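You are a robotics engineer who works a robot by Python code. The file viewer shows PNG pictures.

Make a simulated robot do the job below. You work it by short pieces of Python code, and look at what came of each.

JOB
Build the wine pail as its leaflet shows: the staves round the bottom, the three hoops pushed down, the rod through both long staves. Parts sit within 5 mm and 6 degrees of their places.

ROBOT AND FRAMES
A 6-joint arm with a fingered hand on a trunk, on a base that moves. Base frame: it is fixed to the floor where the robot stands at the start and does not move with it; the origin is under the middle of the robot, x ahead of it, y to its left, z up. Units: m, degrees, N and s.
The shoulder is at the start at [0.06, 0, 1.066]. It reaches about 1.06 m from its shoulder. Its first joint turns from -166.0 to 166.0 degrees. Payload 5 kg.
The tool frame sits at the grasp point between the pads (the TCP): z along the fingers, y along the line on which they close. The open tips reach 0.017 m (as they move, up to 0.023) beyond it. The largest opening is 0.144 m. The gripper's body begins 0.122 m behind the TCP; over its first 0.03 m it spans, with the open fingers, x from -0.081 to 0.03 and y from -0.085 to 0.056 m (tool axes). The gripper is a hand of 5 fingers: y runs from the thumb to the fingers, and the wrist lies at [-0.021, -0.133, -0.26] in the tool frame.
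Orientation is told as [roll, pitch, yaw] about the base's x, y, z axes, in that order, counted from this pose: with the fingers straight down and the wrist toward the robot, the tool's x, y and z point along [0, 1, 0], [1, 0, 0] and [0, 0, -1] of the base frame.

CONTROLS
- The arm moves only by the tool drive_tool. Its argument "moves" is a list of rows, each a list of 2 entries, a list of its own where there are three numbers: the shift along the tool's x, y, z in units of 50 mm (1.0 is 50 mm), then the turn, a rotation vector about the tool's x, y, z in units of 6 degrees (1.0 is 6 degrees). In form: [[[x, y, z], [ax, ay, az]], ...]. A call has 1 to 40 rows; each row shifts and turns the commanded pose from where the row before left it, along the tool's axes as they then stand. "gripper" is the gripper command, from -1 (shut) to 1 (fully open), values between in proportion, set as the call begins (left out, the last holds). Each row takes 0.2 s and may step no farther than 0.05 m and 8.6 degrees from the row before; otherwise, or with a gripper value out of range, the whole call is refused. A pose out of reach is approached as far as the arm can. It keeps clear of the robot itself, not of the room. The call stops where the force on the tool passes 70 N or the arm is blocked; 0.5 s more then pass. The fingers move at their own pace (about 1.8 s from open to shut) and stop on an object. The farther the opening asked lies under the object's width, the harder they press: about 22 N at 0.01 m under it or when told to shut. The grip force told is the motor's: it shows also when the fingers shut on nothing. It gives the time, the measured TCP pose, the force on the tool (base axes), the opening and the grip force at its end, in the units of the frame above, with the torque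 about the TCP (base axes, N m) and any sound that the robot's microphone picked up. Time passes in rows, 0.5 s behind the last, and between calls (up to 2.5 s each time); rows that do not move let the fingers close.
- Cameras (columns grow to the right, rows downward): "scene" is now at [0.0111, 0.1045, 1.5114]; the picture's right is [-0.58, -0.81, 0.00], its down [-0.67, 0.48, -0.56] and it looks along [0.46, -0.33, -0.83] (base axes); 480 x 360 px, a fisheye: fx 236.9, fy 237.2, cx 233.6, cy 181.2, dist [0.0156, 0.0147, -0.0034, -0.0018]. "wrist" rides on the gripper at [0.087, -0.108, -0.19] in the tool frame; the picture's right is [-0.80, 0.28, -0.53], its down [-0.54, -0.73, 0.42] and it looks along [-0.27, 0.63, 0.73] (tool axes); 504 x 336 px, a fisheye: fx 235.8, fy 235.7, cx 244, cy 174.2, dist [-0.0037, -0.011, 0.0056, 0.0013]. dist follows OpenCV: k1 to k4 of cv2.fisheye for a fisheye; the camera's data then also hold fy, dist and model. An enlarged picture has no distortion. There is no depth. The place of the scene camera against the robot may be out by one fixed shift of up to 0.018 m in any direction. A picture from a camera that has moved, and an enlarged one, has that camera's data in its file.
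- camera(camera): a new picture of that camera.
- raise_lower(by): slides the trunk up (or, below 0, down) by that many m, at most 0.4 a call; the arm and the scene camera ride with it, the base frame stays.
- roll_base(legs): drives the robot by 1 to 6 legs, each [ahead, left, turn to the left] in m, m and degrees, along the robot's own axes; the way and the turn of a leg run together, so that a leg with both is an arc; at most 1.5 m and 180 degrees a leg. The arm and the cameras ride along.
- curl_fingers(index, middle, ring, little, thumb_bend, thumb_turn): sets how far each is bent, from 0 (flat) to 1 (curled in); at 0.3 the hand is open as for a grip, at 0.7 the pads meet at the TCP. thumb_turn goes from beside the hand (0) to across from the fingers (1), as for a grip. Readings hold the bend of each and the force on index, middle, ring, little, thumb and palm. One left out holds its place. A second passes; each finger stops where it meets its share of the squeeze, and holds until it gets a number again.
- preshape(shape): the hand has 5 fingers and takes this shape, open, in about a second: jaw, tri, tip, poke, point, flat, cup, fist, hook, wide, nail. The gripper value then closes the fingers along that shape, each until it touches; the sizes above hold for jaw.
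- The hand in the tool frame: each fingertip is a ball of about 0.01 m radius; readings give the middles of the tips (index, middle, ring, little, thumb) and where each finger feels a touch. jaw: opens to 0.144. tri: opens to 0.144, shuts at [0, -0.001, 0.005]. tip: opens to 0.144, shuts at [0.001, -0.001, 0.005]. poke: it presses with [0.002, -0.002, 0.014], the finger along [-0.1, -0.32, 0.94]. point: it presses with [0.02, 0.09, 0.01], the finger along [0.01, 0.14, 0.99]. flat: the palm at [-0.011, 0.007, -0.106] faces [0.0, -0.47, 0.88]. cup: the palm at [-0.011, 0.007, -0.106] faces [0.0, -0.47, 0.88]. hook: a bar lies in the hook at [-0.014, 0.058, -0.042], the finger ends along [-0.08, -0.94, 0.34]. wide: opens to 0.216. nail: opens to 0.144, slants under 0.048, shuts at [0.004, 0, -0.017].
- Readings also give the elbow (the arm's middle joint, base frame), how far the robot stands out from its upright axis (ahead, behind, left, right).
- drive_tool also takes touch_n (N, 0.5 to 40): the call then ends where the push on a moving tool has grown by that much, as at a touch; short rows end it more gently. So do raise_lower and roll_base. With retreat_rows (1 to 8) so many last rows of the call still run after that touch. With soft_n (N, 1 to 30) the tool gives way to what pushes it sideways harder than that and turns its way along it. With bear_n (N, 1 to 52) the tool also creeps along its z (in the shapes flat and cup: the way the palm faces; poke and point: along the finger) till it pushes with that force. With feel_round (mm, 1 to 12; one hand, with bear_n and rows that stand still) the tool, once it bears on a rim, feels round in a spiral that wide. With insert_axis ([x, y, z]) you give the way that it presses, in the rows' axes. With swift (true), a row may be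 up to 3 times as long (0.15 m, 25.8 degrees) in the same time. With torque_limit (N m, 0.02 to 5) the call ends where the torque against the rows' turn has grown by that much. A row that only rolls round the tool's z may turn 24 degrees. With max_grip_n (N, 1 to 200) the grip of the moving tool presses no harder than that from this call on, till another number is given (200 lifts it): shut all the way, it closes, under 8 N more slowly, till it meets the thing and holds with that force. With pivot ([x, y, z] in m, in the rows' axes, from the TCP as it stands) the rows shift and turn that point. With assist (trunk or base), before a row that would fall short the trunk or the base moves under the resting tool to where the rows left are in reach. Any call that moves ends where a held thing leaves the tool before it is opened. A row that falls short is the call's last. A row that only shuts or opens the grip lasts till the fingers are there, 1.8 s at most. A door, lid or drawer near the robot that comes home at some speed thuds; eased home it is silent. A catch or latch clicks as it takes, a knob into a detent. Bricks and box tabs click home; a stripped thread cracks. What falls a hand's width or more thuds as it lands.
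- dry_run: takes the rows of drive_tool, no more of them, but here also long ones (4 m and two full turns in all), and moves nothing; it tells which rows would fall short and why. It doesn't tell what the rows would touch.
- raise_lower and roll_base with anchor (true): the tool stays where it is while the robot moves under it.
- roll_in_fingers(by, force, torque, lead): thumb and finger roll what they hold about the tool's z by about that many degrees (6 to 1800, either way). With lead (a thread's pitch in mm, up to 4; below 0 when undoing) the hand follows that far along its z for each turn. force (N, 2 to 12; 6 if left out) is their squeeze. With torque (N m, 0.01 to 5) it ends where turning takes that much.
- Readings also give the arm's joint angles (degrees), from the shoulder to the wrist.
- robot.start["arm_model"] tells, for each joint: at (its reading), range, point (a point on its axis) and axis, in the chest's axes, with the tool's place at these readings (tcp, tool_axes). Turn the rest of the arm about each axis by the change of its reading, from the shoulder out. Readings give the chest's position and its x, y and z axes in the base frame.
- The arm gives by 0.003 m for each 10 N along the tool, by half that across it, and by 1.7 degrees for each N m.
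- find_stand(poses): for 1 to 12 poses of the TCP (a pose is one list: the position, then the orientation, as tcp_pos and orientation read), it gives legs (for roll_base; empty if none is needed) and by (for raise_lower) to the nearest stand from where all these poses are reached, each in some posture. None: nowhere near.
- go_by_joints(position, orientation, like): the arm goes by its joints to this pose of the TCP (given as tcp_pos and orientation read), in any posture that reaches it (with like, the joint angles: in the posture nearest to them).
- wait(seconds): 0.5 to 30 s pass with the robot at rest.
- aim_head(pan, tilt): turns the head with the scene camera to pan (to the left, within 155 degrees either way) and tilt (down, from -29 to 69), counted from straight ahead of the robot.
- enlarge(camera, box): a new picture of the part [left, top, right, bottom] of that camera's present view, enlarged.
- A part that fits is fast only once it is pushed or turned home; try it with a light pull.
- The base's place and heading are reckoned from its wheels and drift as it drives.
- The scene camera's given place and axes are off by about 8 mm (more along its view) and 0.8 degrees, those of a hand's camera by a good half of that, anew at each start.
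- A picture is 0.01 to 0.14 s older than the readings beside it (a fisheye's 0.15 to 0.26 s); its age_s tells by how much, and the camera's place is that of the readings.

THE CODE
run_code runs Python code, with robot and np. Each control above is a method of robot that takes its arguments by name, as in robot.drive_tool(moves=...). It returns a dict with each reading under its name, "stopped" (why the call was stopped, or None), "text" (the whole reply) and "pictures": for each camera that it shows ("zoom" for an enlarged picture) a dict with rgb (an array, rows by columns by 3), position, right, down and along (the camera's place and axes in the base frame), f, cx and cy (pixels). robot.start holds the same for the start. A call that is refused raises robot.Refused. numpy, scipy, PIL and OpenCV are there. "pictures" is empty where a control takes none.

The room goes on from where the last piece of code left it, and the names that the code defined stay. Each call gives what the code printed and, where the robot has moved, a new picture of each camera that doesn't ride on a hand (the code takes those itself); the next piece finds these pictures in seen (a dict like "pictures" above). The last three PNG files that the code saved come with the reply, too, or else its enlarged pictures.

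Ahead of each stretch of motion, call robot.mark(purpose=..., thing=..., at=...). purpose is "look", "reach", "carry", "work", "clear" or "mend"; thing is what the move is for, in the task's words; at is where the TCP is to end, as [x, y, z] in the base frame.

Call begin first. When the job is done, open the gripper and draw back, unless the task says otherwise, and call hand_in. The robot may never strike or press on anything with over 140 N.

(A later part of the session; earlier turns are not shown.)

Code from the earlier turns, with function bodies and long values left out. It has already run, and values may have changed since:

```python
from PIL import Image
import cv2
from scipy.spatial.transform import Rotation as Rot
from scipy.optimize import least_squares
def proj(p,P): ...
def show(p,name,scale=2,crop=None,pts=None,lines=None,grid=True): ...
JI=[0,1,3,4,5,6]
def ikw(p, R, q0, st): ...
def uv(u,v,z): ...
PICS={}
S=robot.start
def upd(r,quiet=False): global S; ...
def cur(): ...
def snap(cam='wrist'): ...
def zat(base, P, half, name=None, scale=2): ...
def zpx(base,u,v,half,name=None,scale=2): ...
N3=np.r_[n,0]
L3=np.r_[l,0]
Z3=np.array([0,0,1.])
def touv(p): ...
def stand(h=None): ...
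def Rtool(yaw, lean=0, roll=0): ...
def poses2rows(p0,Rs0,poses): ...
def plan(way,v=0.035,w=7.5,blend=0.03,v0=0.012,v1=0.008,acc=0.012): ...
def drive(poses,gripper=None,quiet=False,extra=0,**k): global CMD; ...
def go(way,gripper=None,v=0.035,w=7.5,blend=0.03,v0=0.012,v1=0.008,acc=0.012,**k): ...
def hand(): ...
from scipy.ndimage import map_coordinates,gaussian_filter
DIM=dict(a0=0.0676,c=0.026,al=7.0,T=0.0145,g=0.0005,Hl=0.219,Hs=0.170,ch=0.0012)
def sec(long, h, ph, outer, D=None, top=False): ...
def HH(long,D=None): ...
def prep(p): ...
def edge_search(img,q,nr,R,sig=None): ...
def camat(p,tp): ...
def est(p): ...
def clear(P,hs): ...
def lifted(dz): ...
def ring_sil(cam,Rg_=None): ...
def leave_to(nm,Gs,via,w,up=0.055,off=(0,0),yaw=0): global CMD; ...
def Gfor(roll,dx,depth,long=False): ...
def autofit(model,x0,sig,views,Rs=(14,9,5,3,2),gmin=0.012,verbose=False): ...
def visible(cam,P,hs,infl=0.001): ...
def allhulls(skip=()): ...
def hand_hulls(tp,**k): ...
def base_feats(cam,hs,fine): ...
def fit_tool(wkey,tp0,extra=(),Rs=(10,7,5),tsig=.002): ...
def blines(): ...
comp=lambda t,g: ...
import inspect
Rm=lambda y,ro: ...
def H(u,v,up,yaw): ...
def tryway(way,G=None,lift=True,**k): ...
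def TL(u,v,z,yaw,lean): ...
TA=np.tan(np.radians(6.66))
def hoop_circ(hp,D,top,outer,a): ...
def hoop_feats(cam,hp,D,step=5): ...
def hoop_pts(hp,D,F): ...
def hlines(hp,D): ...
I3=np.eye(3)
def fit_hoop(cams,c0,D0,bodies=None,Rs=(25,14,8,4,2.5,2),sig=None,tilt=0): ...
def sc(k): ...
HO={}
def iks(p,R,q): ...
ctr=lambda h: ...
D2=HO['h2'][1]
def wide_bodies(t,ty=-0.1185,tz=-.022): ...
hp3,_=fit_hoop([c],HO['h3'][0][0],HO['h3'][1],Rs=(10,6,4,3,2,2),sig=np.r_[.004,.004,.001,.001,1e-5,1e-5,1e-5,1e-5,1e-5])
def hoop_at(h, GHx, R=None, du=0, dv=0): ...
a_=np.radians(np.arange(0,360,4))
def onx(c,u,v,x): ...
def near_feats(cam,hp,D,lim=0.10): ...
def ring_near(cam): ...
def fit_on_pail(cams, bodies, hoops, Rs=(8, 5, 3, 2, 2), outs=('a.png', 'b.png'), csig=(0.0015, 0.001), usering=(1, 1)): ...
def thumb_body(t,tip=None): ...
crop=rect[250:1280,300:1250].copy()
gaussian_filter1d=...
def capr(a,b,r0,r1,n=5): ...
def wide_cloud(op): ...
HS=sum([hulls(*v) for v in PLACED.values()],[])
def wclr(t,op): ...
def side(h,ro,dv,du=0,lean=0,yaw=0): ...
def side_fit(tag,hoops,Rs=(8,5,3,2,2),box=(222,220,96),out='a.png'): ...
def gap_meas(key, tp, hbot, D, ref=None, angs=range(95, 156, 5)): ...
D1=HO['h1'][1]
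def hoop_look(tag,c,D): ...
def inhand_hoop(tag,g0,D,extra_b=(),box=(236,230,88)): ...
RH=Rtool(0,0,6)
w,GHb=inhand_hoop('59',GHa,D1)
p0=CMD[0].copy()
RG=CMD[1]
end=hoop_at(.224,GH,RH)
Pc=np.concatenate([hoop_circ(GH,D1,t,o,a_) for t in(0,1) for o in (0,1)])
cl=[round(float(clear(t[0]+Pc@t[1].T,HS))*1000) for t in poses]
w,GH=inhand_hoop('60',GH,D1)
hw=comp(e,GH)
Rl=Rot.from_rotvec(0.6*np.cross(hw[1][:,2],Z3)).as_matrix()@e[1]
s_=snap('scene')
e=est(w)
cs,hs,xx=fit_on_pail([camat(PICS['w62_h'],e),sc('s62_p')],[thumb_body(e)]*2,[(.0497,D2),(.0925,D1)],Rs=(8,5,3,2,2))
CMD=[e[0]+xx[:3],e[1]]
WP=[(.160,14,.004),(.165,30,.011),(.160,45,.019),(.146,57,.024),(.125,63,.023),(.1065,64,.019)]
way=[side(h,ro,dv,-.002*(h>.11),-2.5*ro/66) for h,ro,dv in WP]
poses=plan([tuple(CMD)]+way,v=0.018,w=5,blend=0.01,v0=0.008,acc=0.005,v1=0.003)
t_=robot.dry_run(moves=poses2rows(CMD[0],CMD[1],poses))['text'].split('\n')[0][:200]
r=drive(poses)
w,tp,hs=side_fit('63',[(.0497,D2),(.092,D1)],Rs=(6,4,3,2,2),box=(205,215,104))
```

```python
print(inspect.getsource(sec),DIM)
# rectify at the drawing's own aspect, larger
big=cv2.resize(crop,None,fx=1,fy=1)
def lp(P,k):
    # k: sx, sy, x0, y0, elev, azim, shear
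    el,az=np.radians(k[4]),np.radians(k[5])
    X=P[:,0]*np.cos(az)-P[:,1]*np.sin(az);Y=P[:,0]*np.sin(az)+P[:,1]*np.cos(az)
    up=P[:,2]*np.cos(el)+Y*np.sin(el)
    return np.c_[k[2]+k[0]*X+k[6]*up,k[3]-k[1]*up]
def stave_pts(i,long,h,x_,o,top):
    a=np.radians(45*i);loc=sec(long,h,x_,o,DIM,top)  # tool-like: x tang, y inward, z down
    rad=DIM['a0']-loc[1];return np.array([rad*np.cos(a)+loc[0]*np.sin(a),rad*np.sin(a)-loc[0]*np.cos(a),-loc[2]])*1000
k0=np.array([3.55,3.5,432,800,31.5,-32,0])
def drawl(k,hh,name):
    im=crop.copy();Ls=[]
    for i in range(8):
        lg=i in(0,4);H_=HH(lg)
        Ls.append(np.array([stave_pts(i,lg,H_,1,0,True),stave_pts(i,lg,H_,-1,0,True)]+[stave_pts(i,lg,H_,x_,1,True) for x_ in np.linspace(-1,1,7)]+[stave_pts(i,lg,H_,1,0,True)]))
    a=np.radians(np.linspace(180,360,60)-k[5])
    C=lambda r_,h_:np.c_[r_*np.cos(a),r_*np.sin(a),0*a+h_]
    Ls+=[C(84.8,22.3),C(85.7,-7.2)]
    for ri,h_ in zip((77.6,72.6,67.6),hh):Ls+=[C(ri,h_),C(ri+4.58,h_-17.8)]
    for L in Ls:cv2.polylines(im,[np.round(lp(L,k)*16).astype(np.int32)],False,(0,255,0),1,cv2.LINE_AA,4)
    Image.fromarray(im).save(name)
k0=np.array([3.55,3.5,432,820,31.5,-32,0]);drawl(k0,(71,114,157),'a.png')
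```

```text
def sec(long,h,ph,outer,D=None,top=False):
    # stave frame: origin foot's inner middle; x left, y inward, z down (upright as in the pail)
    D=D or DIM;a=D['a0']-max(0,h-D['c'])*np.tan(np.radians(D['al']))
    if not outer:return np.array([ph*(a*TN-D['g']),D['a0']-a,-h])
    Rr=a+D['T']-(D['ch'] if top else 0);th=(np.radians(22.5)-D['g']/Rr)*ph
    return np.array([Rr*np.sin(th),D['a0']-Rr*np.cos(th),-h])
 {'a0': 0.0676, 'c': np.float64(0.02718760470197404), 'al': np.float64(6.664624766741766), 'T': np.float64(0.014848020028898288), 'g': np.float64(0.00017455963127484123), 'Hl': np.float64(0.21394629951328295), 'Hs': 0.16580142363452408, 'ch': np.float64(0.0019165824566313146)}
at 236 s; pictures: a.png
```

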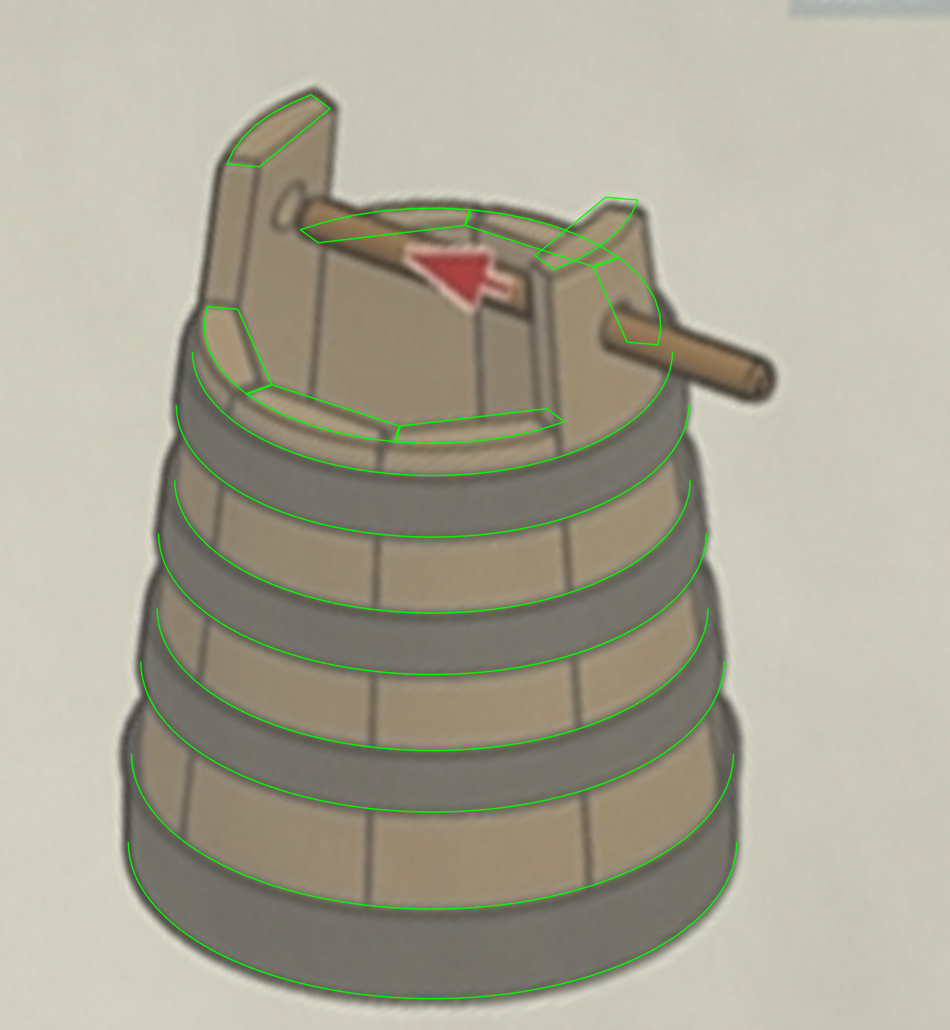

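```python
Lg=gaussian_filter(crop.astype(float).mean(2),1.5)
def feats(k,hh):
    F={}
    for i in (0,4,5,6,7,2,3):
        lg=i in(0,4);H_=HH(lg);F['in%d'%i]=np.array([stave_pts(i,lg,H_,x_,0,True) for x_ in np.linspace(-.7,.7,8)])
    for i,x_ in ((5,1),(5,-1),(6,-1),(6,1),(7,-1),(7,1)):
        F['j%d%d'%(i,x_)]=np.array([stave_pts(i,False,h_,x_,1,False) for h_ in (.03,.035,.04,.08,.085,.09,.123,.128)])
    a=np.radians(np.linspace(205,335,30)-k0[5]+3)
    C=lambda r_,h_:np.c_[r_*np.cos(a),r_*np.sin(a),0*a+h_]
    F['rt']=C(84.8,22.3-hh[3]);F['rb']=C(85.7,-7.2+hh[4])
    for j,(ri,h_) in enumerate(zip((77.6,72.6,67.6),hh)):F['t%d'%j]=C(ri,h_-hh[3]);F['b%d'%j]=C(ri+4.58,h_-17.8+hh[3])
    return F
xk=np.r_[3.55,3.5,432,822,31.5,-35,0,71,114,157,1,1]
for R_ in (8,6,5,4):
    F=feats(xk[:7],xk[7:]);dat={}
    for nm,P in F.items():
        if nm=='in3':continue
        q=lp(P,xk[:7]);d=np.gradient(q,axis=0);d/=np.linalg.norm(d,axis=1)[:,None];nr=np.c_[-d[:,1],d[:,0]]
        t=np.arange(-R_,R_+.01,.25);pts=q[:,None]+t[None,:,None]*nr[:,None]
        v=map_coordinates(Lg,[pts[...,1],pts[...,0]],order=3);v2=np.gradient(np.gradient(v,axis=1),axis=1);i_=v2[:,2:-2].argmax(1)+2
        dat[nm]=(q+t[i_][:,None]*nr,nr)
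    def f(z):
        F=feats(z[:7],z[7:]);return np.concatenate([((lp(F[n_],z[:7])-tq)*nr).sum(1) for n_,(tq,nr) in dat.items()])
    s=least_squares(f,xk,loss='soft_l1');xk=s.x
print(xk.round(2));F=feats(xk[:7],xk[7:]);print({n_:round(float(((lp(F[n_],xk[:7])-tq)*nr).sum(1).mean()),1) for n_,(tq,nr) in dat.items()})
drawl(xk[:7],xk[7:10],'a.png')
```

```text
[  3.6    3.52 431.37 815.73  33.07 -34.95   0.    71.78 115.19 158.44   0.38  -0.03]
{'in0': 1.2, 'in4': 0.6, 'in5': 2.1, 'in6': 0.0, 'in7': -0.7, 'in2': 0.3, 'j51': 2.3, 'j5-1': -2.0, 'j6-1': -0.4, 'j61': -1.3, 'j7-1': 1.5, 'j71': 0.9, 'rt': -0.1, 'rb': 0.3, 't0': -0.2, 'b0': 0.1, 't1': -0.0, 'b1': 0.1, 't2': -0.3, 'b2': 0.1}
at 236 s; pictures: a.png
```

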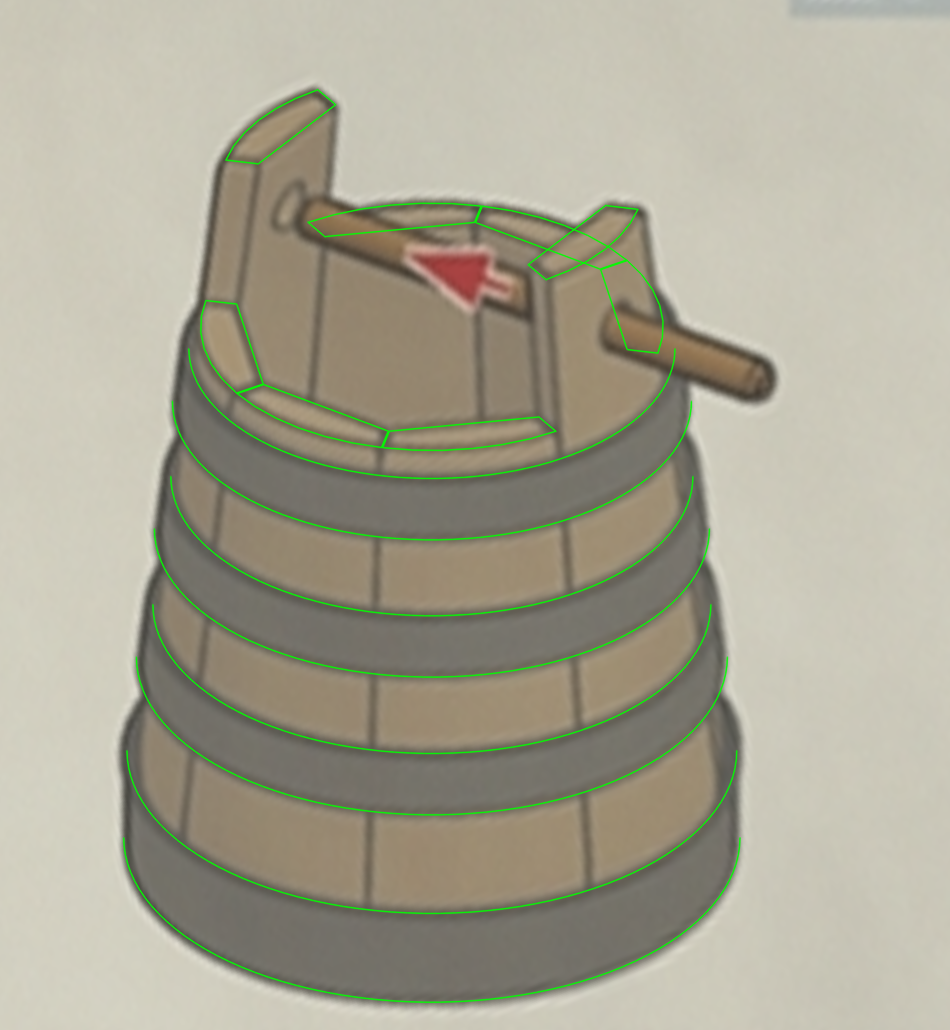

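```python
CMD=[tp[0].copy(),tp[1]]
robot.mark(purpose='work',thing='middle hoop',at=list(map(float,CMD[0])))
r=upd(robot.curl_fingers(index=0.42,thumb_bend=0.42));hand()
def tips(tp):print([(touv(tp[0]+tp[1]@np.array(x_)-ctr(0))*1000).round(1) for x_ in S['fingertips']])
w,tp,hs=side_fit('64',[(.0493,D2),(.0913,D1)],Rs=(4,3,2,2),box=(205,215,104));tips(tp)
```

```text
{'stopped': None, 'clock': 237.0, 'tcp_pos': [0.5971, -0.3488, 0.9343], 'orientation': [-63.8, -2.1, -10.8], 'contact_force': [4.8, -0.8, 0.4], 'wrist_torque': [0.0, -0.05, -0.03], 'gripper_width': 0.1488, 'finger_force': 3.6, 'joint angles': [-34.7, 4.5, 0.0, 131.1, -105.4, 85.3, 36.5], 'chest position': [0.0938, -0.2421, 0.9793]}
   mean force : [1.71, -0.2, -0.28]
   touch : [[0.0087, 0.0698, 0.0049], None, None, None, [-0.0173, -0.0729, -0.0023]]
{'shape': 'fingers', 'bend': [0.34, 0.24, 0.23, 0.16, 0.16, 1.0], 'finger forces': [5.5, 0.1, 0.0, 0.0, 0.7, 0.1], 'fingertips': [[0.0098, 0.0773, 0.0022], [-0.0164, 0.0968, -0.0038], [-0.0388, 0.0979, -0.0095], [-0.0606, 0.0944, -0.0368], [-0.0188, -0.084, -0.001]], 'gripper_width': 0.1488, 'finger_force': 3.6}
edge pts 209 median |r| px 0.25 inliers 0.92
cam shifts [array([ 0.9,  1.2, -0.2])]
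hoop: off [-0.2  0.1] top at h 67.8 far side up -0.2 deg, left side up 0.1 deg
hoop: off [0.3 0.2] top at h 110.3 far side up 0.2 deg, left side up 0.3 deg
[array([ 80. ,  24. , 100.1]), array([ 98.6,  18. , 126.9]), array([ 98.9,  13.2, 149.6]), array([ 94.1,  28.1, 181. ]), array([-82.1,  13.2, 121.2])]
at 237 s; pictures: scene, a.png
```

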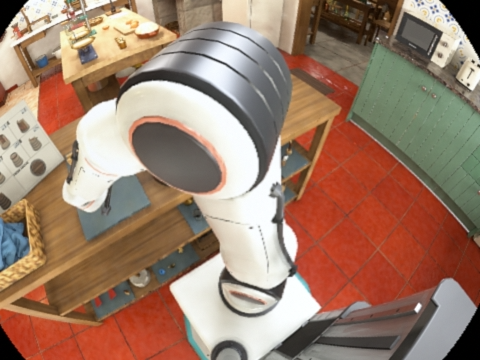

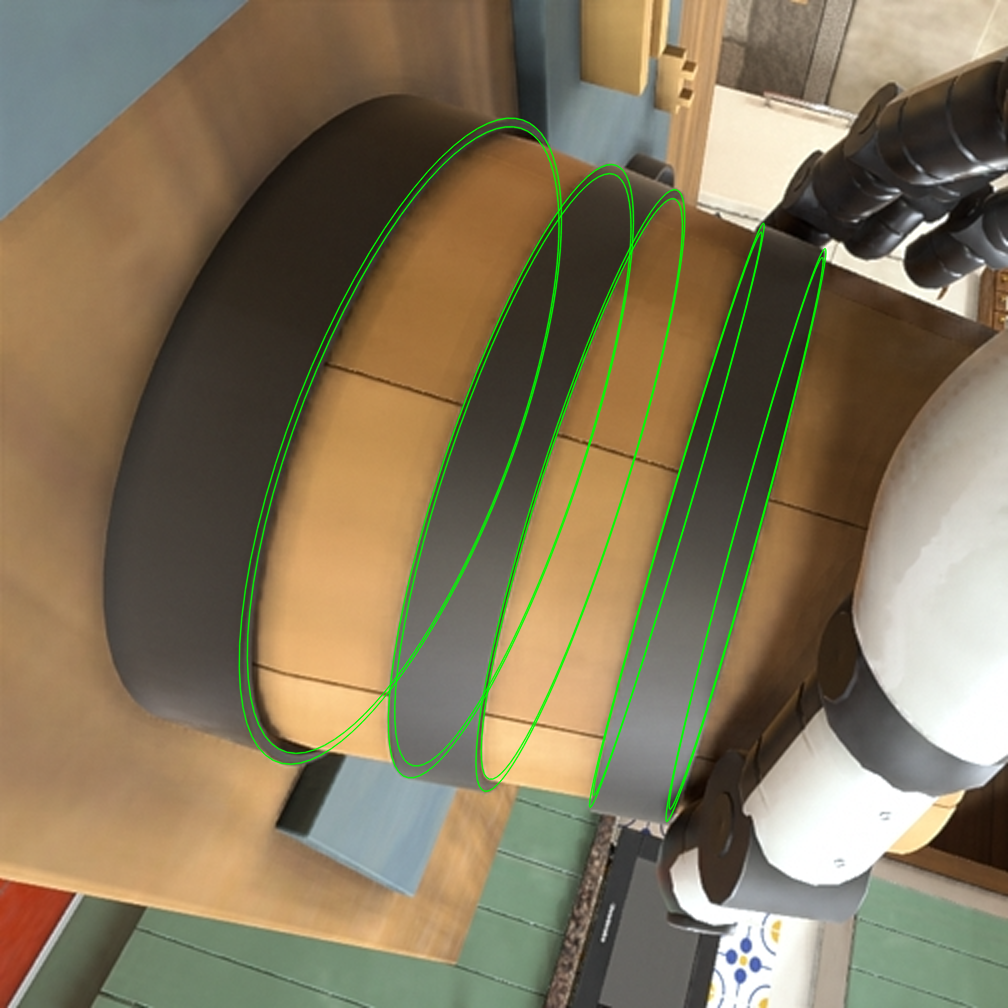

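```python
robot.mark(purpose='mend',thing='middle hoop',at=list(map(float,CMD[0])))
r=upd(robot.preshape(shape='wide'),True)
r=drive([],gripper=0.27,extra=2,max_grip_n=14);hand()
w,tp,hs=side_fit('65',[(.0493,D2),(.0913,D1)],Rs=(4,3,2,2),box=(205,215,104));tips(tp)
def edge_heights(key,tp,edges,angs=range(100,151,5)):
    # edges: (radius, height) of circles on the pail; returns measured heights (mm) per edge, mean over the near side
    c=camat(PICS[key],tp);img=prep(PICS[key]);out=[]
    for r_,h_ in edges:
        res=[]
        for a in angs:
            d=np.cos(np.radians(a))*N3+np.sin(np.radians(a))*L3
            q=proj(c,ctr(h_)+d*r_);q2=proj(c,ctr(h_+.001)+d*r_);v=q2-q;sc_=np.linalg.norm(v)
            t,g=edge_search(img,q,v/sc_,4);res.append(h_*1000+t[0]/sc_)
        out.append(np.median(res))
    return np.round(out,2)
EDG=[(.0849,.0223),(.0822,.0493),(.0776,.0671),(.0772,.0913),(.0751,.1091)]
print(edge_heights('w65_h',tp,EDG))
```

```text
{'stopped': None, 'clock': 240.0, 'tcp_pos': [0.597, -0.3475, 0.9339], 'orientation': [-63.7, -1.8, -11.3], 'contact_force': [2.3, 0.7, 1.9], 'wrist_torque': [0.09, 0.12, -0.27], 'gripper_width': 0.1386, 'finger_force': 4.1, 'joint angles': [-34.8, 4.6, 0.0, 130.8, -104.9, 85.7, 35.9], 'chest position': [0.0935, -0.2419, 0.9793]}
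   mean force : [0.65, 0.57, 0.48]
   touch : [[0.0083, 0.0712, 0.0075], [-0.0163, 0.069, 0.0056], [-0.0394, 0.0681, 0.0001], None, [-0.0005, -0.0749, -0.0025]]
   joints allow a turn about the tool's z of : [90.0, -150.0]
rows 2 uvz [ 0.6531 -0.2249  0.9339] err mm [-0.3702  2.0838  1.6065] deg [ 0.2347  0.1711 -0.2966]
{'shape': 'wide', 'bend': [0.32, 0.32, 0.33, 0.37, 0.26, 0.97], 'finger forces': [4.3, 3.0, 0.7, 0.1, 8.0, 0.0], 'fingertips': [[0.0088, 0.08, 0.0038], [-0.0162, 0.0783, 0.0056], [-0.0385, 0.0769, -0.0001], [-0.0608, 0.0707, -0.0219], [0.0003, -0.0863, 0.002]], 'gripper_width': 0.1386, 'finger_force': 4.1}
edge pts 140 median |r| px 0.58 inliers 0.86
cam shifts [array([ 0.9,  1.3, -0.5])]
hoop: off [-0.2  0. ] top at h 68.0 far side up -0.7 deg, left side up -1.3 deg
hoop: off [ 0. -0.] top at h 111.4 far side up 0.5 deg, left side up -2.2 deg
[array([ 82.1,  22.7, 100.5]), array([ 79.7,  10. , 122.1]), array([ 77.6,   5.3, 144.5]), array([ 70.5,  15. , 174. ]), array([-84.4,  20.8, 103.8])]
[ 22.1   50.55  67.88  90.4  109.38]
at 240 s; pictures: scene, a.png
```

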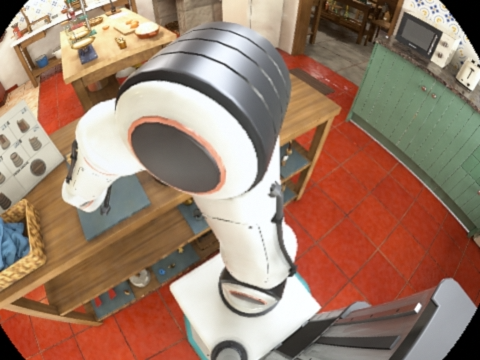

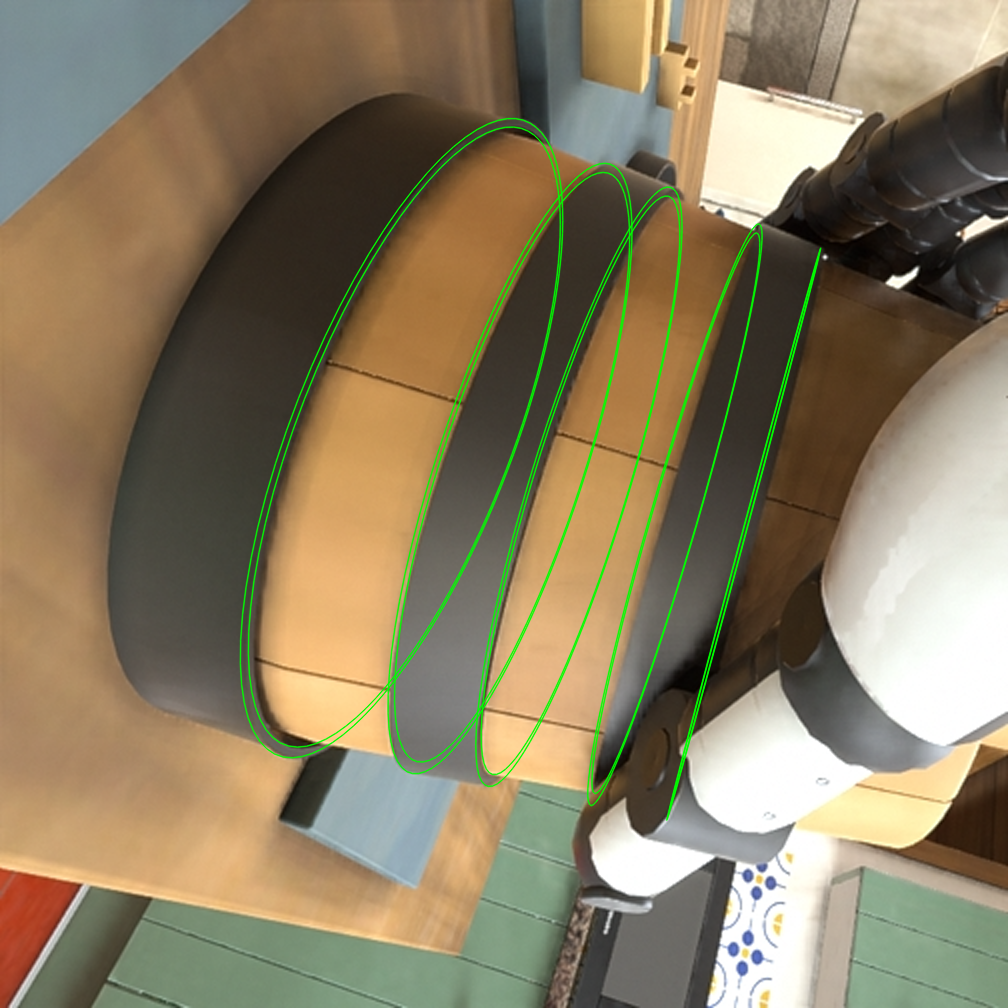

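```python
def refit(key,e,hoops,Rs=(10,7,4,3,2,2),out='a.png'):
    cs,hs,xx=fit_on_pail([camat(PICS[key],e)],[thumb_body(e)],hoops,Rs=Rs,outs=(out,));return (e[0]+xx[:3],e[1]),hs
def profile(key,tp,angs=(105,120,135),rng=(10,125)):
    # dark/bright transitions along the pail's wall, as heights on the circles of the hoops' outer faces
    c=camat(PICS[key],tp);im=PICS[key]['rgb'].astype(float);g=gaussian_filter((im[...,0]-im[...,2])/(im.sum(2)+30),0.7);out=[]
    for a in angs:
        d=np.cos(np.radians(a))*N3+np.sin(np.radians(a))*L3;hh=np.arange(rng[0],rng[1],.05)/1000
        rr=DIM['a0']+DIM['T']+.0025-np.maximum(0,hh-DIM['c'])*TA
        q=proj(c,np.array([ctr(h_)+d*r_ for h_,r_ in zip(hh,rr)]));v=map_coordinates(g,[q[:,1],q[:,0]],order=1);dv=np.gradient(gaussian_filter1d(v,4))
        pk=[i for i in range(1,len(hh)-1) if abs(dv[i])>abs(dv[i-1]) and abs(dv[i])>=abs(dv[i+1]) and abs(dv[i])>0.35*np.abs(dv).max()]
        out.append([round(float(hh[i]*1000),1) for i in pk])
    return out
tp,hs=refit('w65_h',est(w),[(.0493,D2),(.0913,D1)]);print(profile('w65_h',tp))
print(profile('w63_h',(est(PICS['w63'])[0]+N3*.002+L3*.0002-Z3*.0006,est(PICS['w63'])[1])))
CMD=[tp[0].copy(),tp[1]]
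robot.mark(purpose='work',thing='middle hoop',at=list(map(float,CMD[0])))
r=drive([lifted(.001*i) for i in range(1,5)],touch_n=4);hand()
w=snap();PICS['w66']=w;PICS['w66_h']=zpx(w,205,215,104)
tp,hs=refit('w66_h',est(w),[(.0493,D2),(.0925,D1)],out='b.png');print(profile('w66_h',tp));tips(tp)
```

```text
edge pts 206 median |r| px 0.24 inliers 0.95
cam shifts [array([ 1.5, -0.4, -2.2])]
hoop: off [ 0.  -0.2] top at h 67.2 far side up -0.2 deg, left side up -0.2 deg
hoop: off [0.  0.2] top at h 109.2 far side up -0.3 deg, left side up 0.1 deg
[[22.6, 48.9, 50.0, 67.8, 92.0, 109.1], [22.6, 49.8, 67.3, 68.2, 92.0, 109.5, 120.9, 123.4], [22.8, 49.8, 67.3, 91.8, 108.9]]
[[22.5, 48.7, 49.6, 67.0, 91.7, 108.4, 109.4], [22.0, 49.6, 66.9, 67.9, 91.5, 108.7], [22.6, 49.5, 67.0, 91.4, 109.0]]
{'stopped': "stopped in row 4: the force on the tool changed by as much as was asked; the commanded pose now lies on the row's line, as far along as the tool got", 'clock': 241.8, 'tcp_pos': [0.5978, -0.3472, 0.9361], 'orientation': [-63.8, -1.9, -11.0], 'contact_force': [2.3, 1.1, -1.2], 'wrist_torque': [0.02, 0.05, -0.05], 'gripper_width': 0.1374, 'finger_force': 1.2, 'joint angles': [-34.8, 4.2, 0.0, 130.9, -105.0, 85.6, 35.7], 'chest position': [0.0935, -0.242, 0.9793]}
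   touch : [[0.0085, 0.072, 0.0068], [-0.0149, 0.0696, 0.0058], [-0.0387, 0.0669, 0.0014], None, [0.0015, -0.0751, -0.0019]]
   joints allow a turn about the tool's z of : [90.0, -150.0]
   stopped in row 4 : the force on the tool changed by as much as was asked; the commanded pose now lies on the row's line, as far along as the tool got
rows 4 uvz [ 0.6539 -0.2245  0.9361] err mm [0. 0. 0.] deg [0. 0. 0.]
{'shape': 'wide', 'bend': [0.33, 0.33, 0.34, 0.37, 0.26, 0.97], 'finger forces': [3.3, 2.0, 0.7, 0.0, 4.8, 0.1], 'fingertips': [[0.0091, 0.0787, 0.0042], [-0.0156, 0.0777, 0.0054], [-0.0389, 0.0751, 0.0002], [-0.0608, 0.0707, -0.0219], [0.0003, -0.0863, 0.002]], 'gripper_width': 0.1374, 'finger_force': 1.2}
edge pts 205 median |r| px 0.22 inliers 0.98
cam shifts [array([ 1.4, -0.6, -1.2])]
hoop: off [ 0.  -0.2] top at h 67.1 far side up -0.2 deg, left side up -0.1 deg
hoop: off [-0.   0.1] top at h 110.1 far side up -0.3 deg, left side up 0.1 deg
[[22.6, 49.1, 50.0, 67.4, 92.9, 110.0, 110.7], [22.6, 49.9, 67.4, 92.9, 110.6, 122.3, 124.4], [22.7, 49.8, 67.3, 92.9, 110.1, 111.3]]
[array([ 81.5,  21.2, 100.6]), array([ 79.8,   9.3, 122.2]), array([ 76.5,   3.6, 145.3]), array([ 71.1,  13.8, 174.5]), array([-83.7,  18.9, 104.1])]
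at 242 s; pictures: scene, a.png, b.png
```

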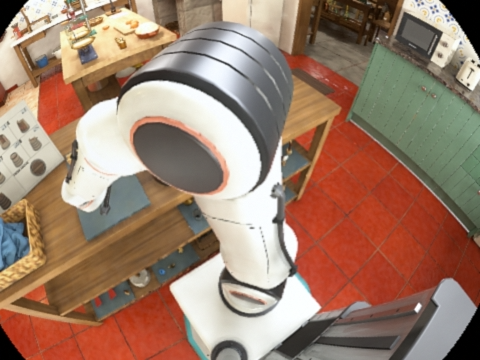

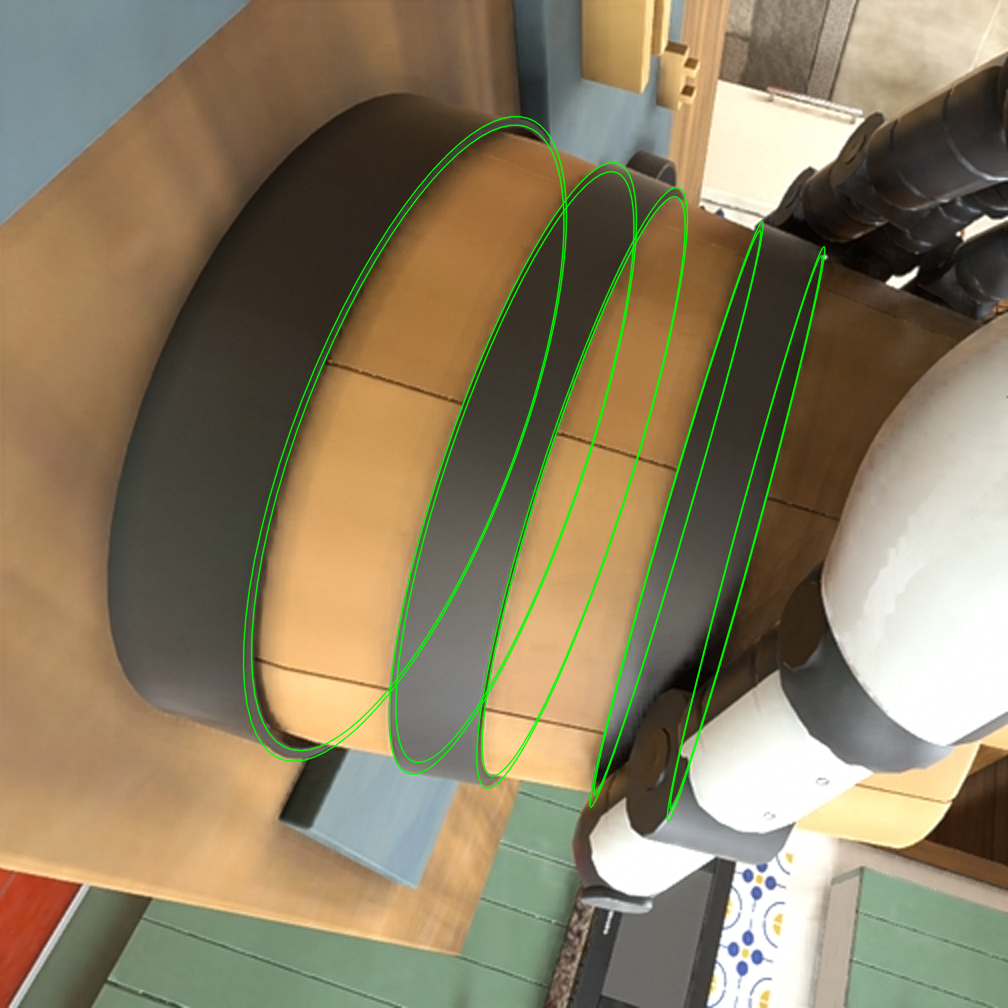

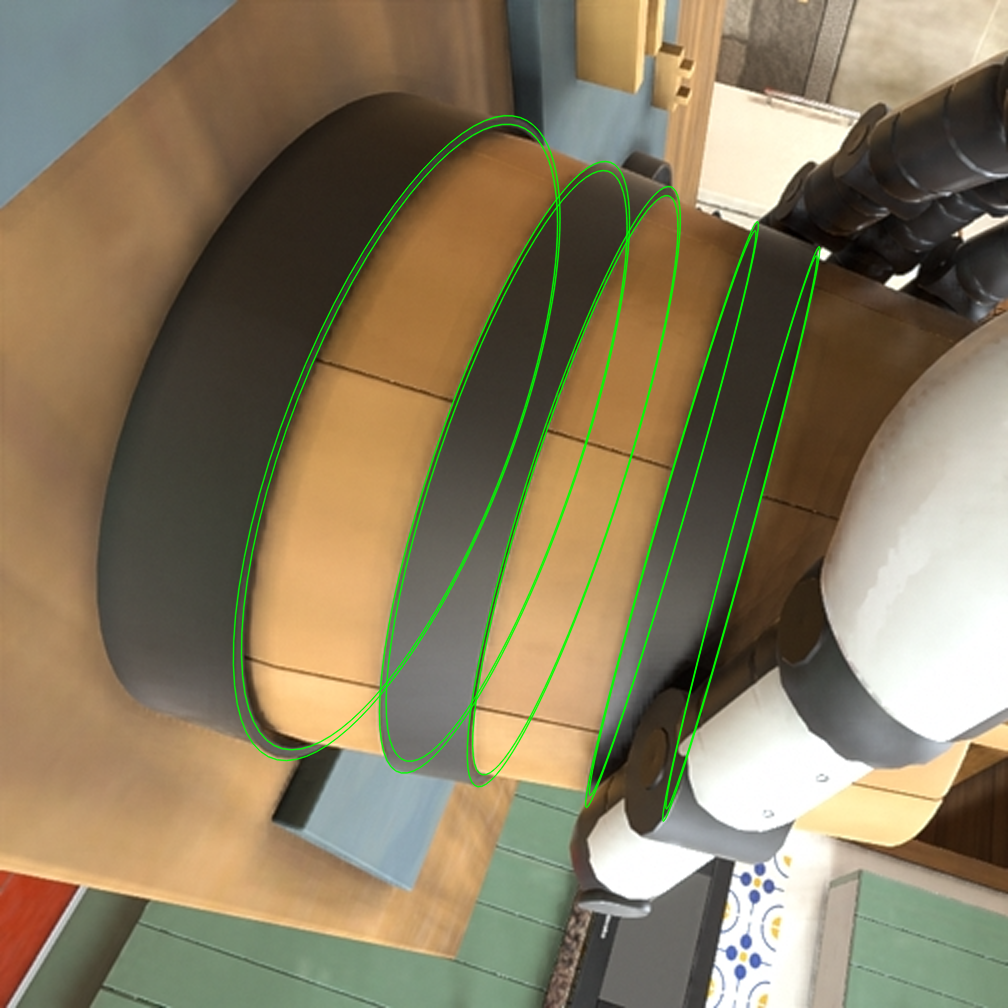

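```python
robot.mark(purpose='work',thing='middle hoop',at=list(map(float,CMD[0]-[0,0,.004])))
p0,R0_=CMD[0].copy(),CMD[1]
poses=[(p0,R0_)]+[(p0-Z3*0.0015*i,R0_) for i in range(1,11)]
r=drive(poses,gripper=0.20,max_grip_n=20,touch_n=15);hand()
w=snap();PICS['w67']=w;PICS['w67_h']=zpx(w,205,215,104)
tp,hs=refit('w67_h',est(w),[(.0493,D2),(.0913,D1)],out='b.png');print(profile('w67_h',tp));tips(tp)
```

```text
{'stopped': "stopped in row 8: the force on the tool changed by as much as was asked; the commanded pose now lies on the row's line, as far along as the tool got", 'clock': 244.0, 'tcp_pos': [0.596, -0.3468, 0.9337], 'orientation': [-64.0, -1.5, -10.8], 'contact_force': [-0.2, 3.6, 5.5], 'wrist_torque': [0.06, 0.34, 0.13], 'gripper_width': 0.1367, 'finger_force': 15.5, 'joint angles': [-35.0, 4.6, 0.0, 130.8, -104.8, 85.4, 35.6], 'chest position': [0.0938, -0.2418, 0.9786]}
   touch : [[0.0081, 0.0727, 0.0076], [-0.0151, 0.0693, 0.0069], [-0.0383, 0.0679, 0.0017], None, [-0.0003, -0.0742, -0.0011]]
   joints allow a turn about the tool's z of : [90.0, -150.0]
   stopped in row 8 : the force on the tool changed by as much as was asked; the commanded pose now lies on the row's line, as far along as the tool got
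rows 11 uvz [ 0.652  -0.2244  0.9337] err mm [0. 0. 0.] deg [0. 0. 0.]
{'shape': 'wide', 'bend': [0.32, 0.33, 0.34, 0.37, 0.26, 0.98], 'finger forces': [8.0, 4.7, 1.9, 0.1, 15.3, 0.1], 'fingertips': [[0.0073, 0.0788, 0.0045], [-0.0155, 0.0768, 0.0062], [-0.0394, 0.0758, 0.0006], [-0.0608, 0.0707, -0.0219], [-0.0015, -0.0832, 0.0027]], 'gripper_width': 0.1367, 'finger_force': 15.5}
edge pts 207 median |r| px 0.25 inliers 0.96
cam shifts [array([ 1.9,  0.7, -1.1])]
hoop: off [ 0.  -0.2] top at h 67.1 far side up -0.1 deg, left side up -0.1 deg
hoop: off [0.  0.1] top at h 109.3 far side up -0.3 deg, left side up 0.0 deg
[[22.6, 49.9, 67.0, 68.0, 92.1, 108.9], [22.4, 49.8, 67.1, 91.9, 109.6, 120.1, 123.9], [22.7, 49.6, 67.2, 91.8, 109.1, 119.2]]
[array([80.7, 22.6, 99.6]), array([ 78.2,  11. , 119.3]), array([ 76.6,   5.5, 143.2]), array([ 70.7,  16.3, 172.1]), array([-81.5,  19.2, 104. ])]
at 244 s; pictures: scene, b.png
```

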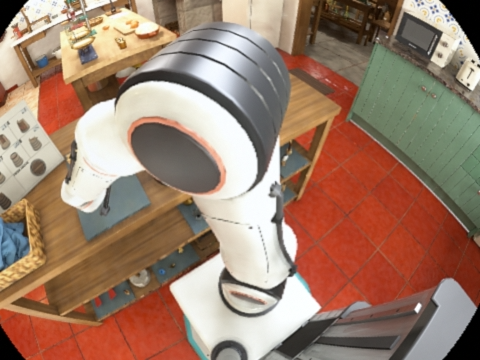

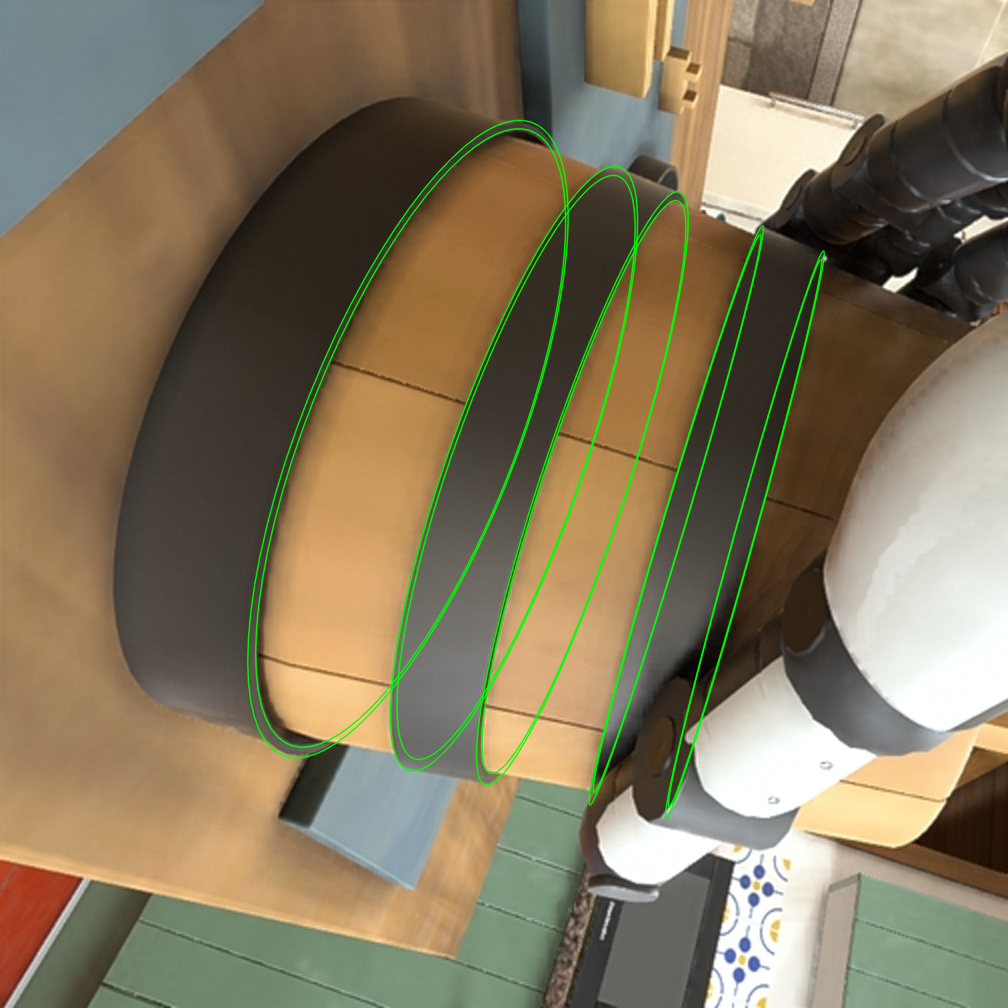

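```python
CMD=[tp[0].copy(),tp[1]];p0,R0_=CMD[0].copy(),CMD[1]
c3=0.5*(HO['h3'][0][0]+hp3[0]);c3[2]=0.8318;D3=dict(HO['h3'][1]);D3['ri']=0.0676
hov=(c3+L3*0.002+[0,0,0.052],RH)
way=[side(.135,62,.027,-.002,-2),side(.175,50,.024,-.001,-1.5),side(.215,32,.01,0.003,-1),(ctr(.245)+N3*.04-L3*.04,Rtool(0,0,14)),(uv(.78,-.36,1.05),Rtool(0,0,7)),(hov[0]+Z3*.06-N3*.008+L3*.006,RH),hov]
poses=plan([tuple(CMD)]+way,v=0.032,w=6.5,blend=0.02,v0=0.008,acc=0.007,v1=0.006)
print(len(poses),[min((v,k) for k,v in wclr(t,.174).items() if k!='zmin') for t in poses])
q=np.array(S['joint angles']);Q=[]
for t in poses:q,_e=ikw(*t,q,stand());Q.append(q[JI])
print(np.round(Q[::3]),np.abs(np.diff(Q,axis=0)).max(0).round())
print(robot.dry_run(moves=poses2rows(CMD[0],CMD[1],poses))['text'].split('\n')[0][:200])
```

```text
22 [(15, 'ring'), (15, 'ring'), (18, 'mid'), (19, 'mid'), (22, 'th'), (24, 'th'), (37, 'idx'), (46, 'th'), (46, 'th'), (28, 'th'), (22, 'th'), (19, 'th'), (34, 'th'), (50, 'th'), (62, 'th'), (74, 'th'), (84, 'th'), (62, 'cam'), (44, 'cam'), (39, 'cam'), (34, 'cam'), (35, 'cam')]
[[ -35.    4.  130. -104.   86.   35.]
 [ -32.   -8.  127.  -92.   78.   26.]
 [ -19.  -18.  122.  -67.   63.   13.]
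 [   3.  -15.  111.  -28.   54.  -16.]
 [  14.   -1.   99.  -11.   52.  -32.]
 [  18.   10.   94.   -2.   45.  -38.]
 [  20.   20.   92.    5.   38.  -42.]
 [  20.   23.   93.    8.   33.  -43.]] [ 8.  5.  4. 14.  5. 11.]
every row is in reach
at 244 s; pictures: scene
```

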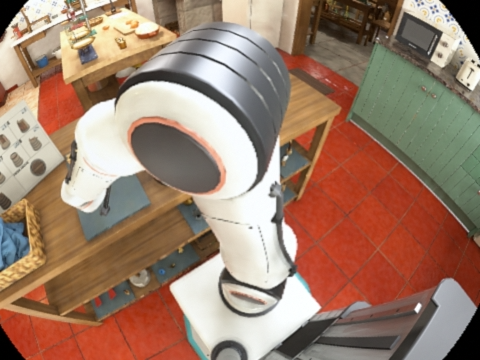

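```python
robot.mark(purpose='clear',thing='middle hoop',at=list(map(float,way[2][0])))
drive([],gripper=0.6,extra=2,quiet=True);print(S['contact_force'],S['finger forces'],S['gripper_width'])
robot.mark(purpose='reach',thing='small hoop',at=list(map(float,c3+[0,0,.014])))
r=drive(poses,extra=1)
w,e,hp=hoop_look('68',c3,D3);show(w,'b.png')
print(wclr((hp[0]+L3*.002+[0,0,.012],RH),.14))
```

```text
[-0.3, -0.6, -0.3] [0.1, 0.0, 0.0, 0.1, 0.0, 0.0] 0.1726
{'stopped': None, 'clock': 251.9, 'tcp_pos': [0.7543, -0.5871, 0.8875], 'orientation': [-5.9, -0.6, -11.5], 'contact_force': [0.2, -0.6, -0.3], 'wrist_torque': [-0.01, -0.02, -0.01], 'gripper_width': 0.1727, 'finger_force': 0.0, 'joint angles': [21.2, 22.3, 0.0, 93.7, 9.7, 32.4, -44.5], 'chest position': [0.0937, -0.242, 0.981]}
   joints allow a turn about the tool's z of : [0.0, -90.0]
rows 23 uvz [ 0.854  -0.4294  0.8875] err mm [-2.5156 -5.5645  3.7   ] deg [-0.02   -0.6079 -0.2995]
edge pts 110 median |r| px 0.24 inliers 0.97
centre uvz [ 0.8549 -0.425   0.8323] {'ri': np.float64(67.39), 't': np.float64(2.5), 'H': np.float64(17.8), 'ta': np.float64(116.77)}
tool [ 0.8539 -0.4293  0.8872] hoop in tool [0.0099 0.0003 0.0542]
{'idx': 152, 'mid': 159, 'ring': 175, 'lit': 195, 'th': 94, 'palm': 100, 'wrist': 81, 'cam': 23, 'zmin': 0.828}
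at 252 s; pictures: scene, a.png, b.png
```

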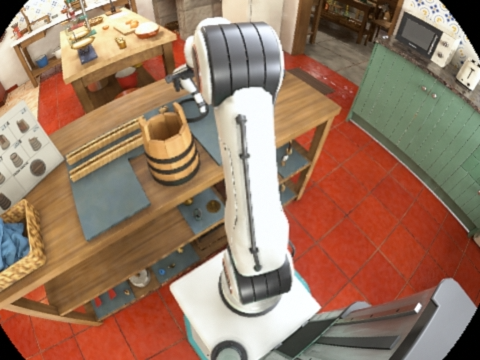

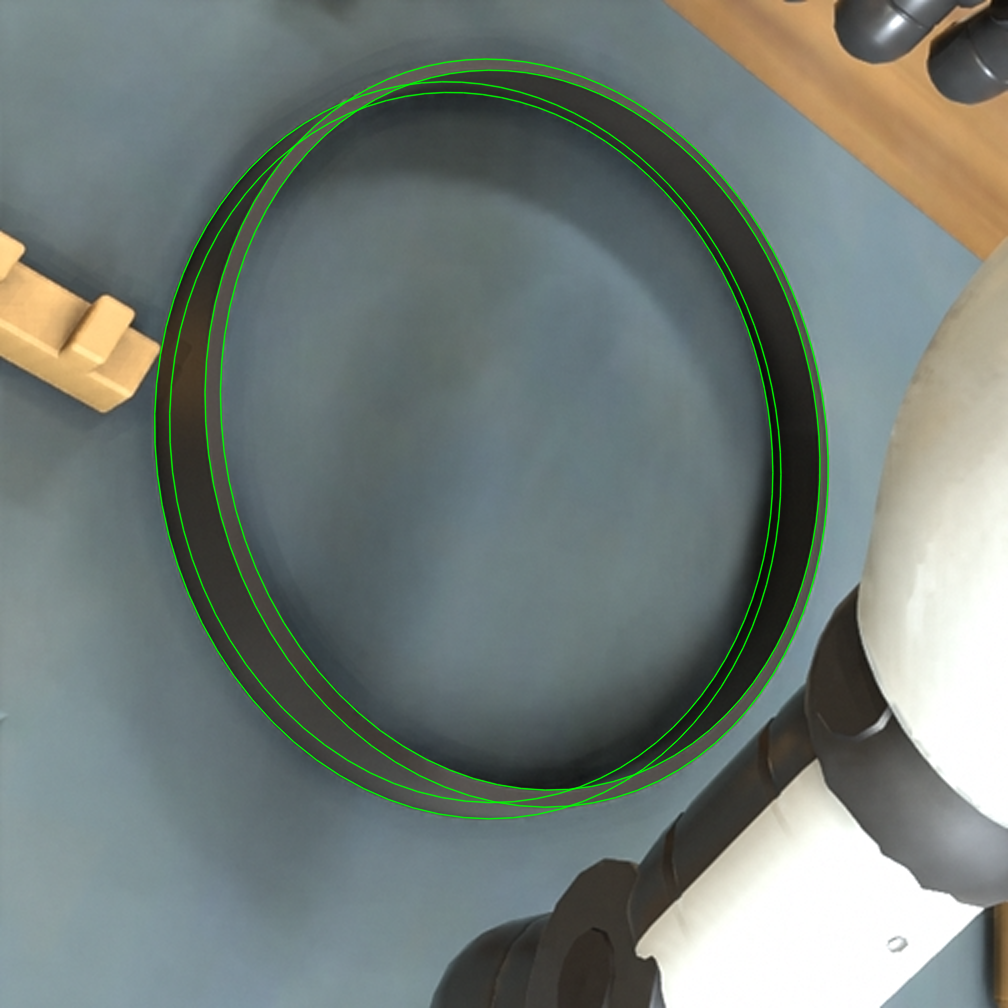

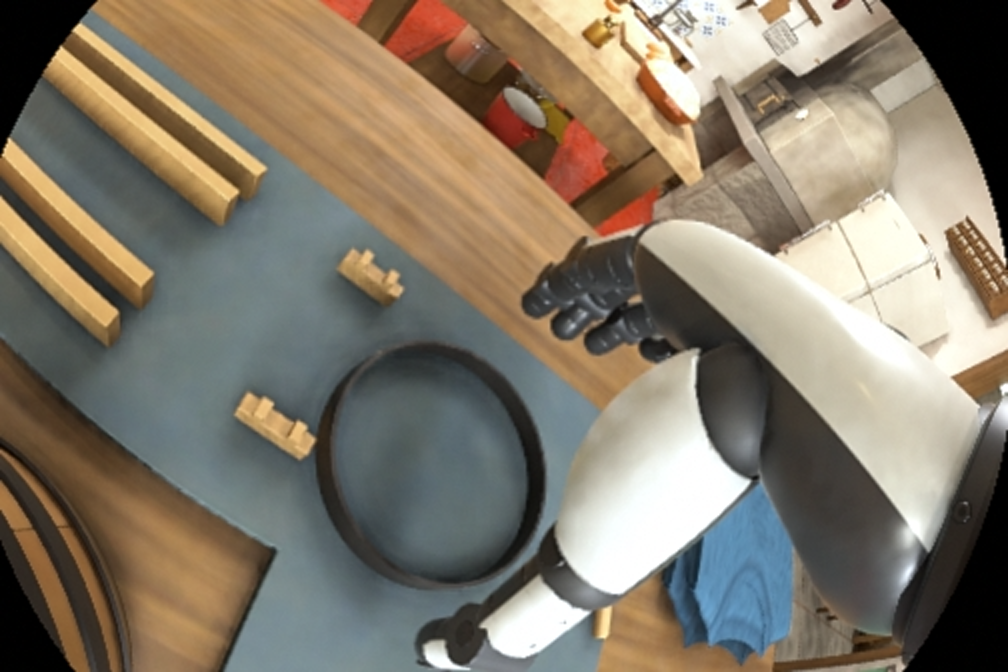

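```python
CMD=[e[0].copy(),e[1]]
tg=(hp[0]+L3*0.0015+[0,0,0.0122],RH)
r=go([tg],gripper=0.46,v=0.014,v0=0.008,v1=0.004,acc=0.006,quiet=True)
r=drive([],gripper=0.11,extra=3,max_grip_n=18);hand();print(S.get('touch'))
pp,RR=cur()
w,GH=inhand_hoop('69',(RR.T@(hp[0]-pp),RR.T),D3)
```

```text
{'stopped': None, 'clock': 254.5, 'tcp_pos': [0.7566, -0.5802, 0.847], 'orientation': [-6.5, -0.4, -10.9], 'contact_force': [1.7, -0.2, 7.7], 'wrist_torque': [-0.06, 0.03, -0.02], 'gripper_width': 0.1311, 'finger_force': 17.9, 'joint angles': [20.4, 24.7, 0.0, 96.2, 13.2, 26.6, -45.6], 'chest position': [0.0935, -0.2418, 0.9811]}
   mean force : [1.0, -0.15, 4.31]
   touch : [[0.0082, 0.0692, 0.0051], [-0.0123, 0.073, 0.0111], [-0.0358, 0.0616, 0.001], None, [-0.0004, -0.0721, -0.0035]]
   joints allow a turn about the tool's z of : [0.0, -90.0]
rows 3 uvz [ 0.8549 -0.4222  0.847 ] err mm [0.2569 1.2571 2.4992] deg [-0.5674 -0.2967  0.2983]
{'shape': 'wide', 'bend': [0.34, 0.33, 0.38, 0.28, 0.33, 0.98], 'finger forces': [12.2, 7.3, 0.5, 0.0, 18.0, 0.0], 'fingertips': [[0.0089, 0.0759, 0.0053], [-0.0158, 0.0763, 0.0049], [-0.0392, 0.0683, -0.0001], [-0.0612, 0.0812, -0.0279], [0.0, -0.0815, 0.0029]], 'gripper_width': 0.1311, 'finger_force': 17.9}
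[[0.0082, 0.0692, 0.0051], [-0.0123, 0.073, 0.0111], [-0.0358, 0.0616, 0.001], None, [-0.0004, -0.0721, -0.0035]]
edge pts 79 median |r| px 0.22 inliers 0.97
centre uvz [-0.0005 -0.0019  0.0148] {'ri': np.float64(67.6), 't': np.float64(2.5), 'H': np.float64(17.8), 'ta': np.float64(116.77)}
in hand [-0.0011 -0.0001  0.0149] [-0.0008 -0.0018  0.0148] [0.4473 0.1164 0.    ]
at 255 s; pictures: scene, a.png
```

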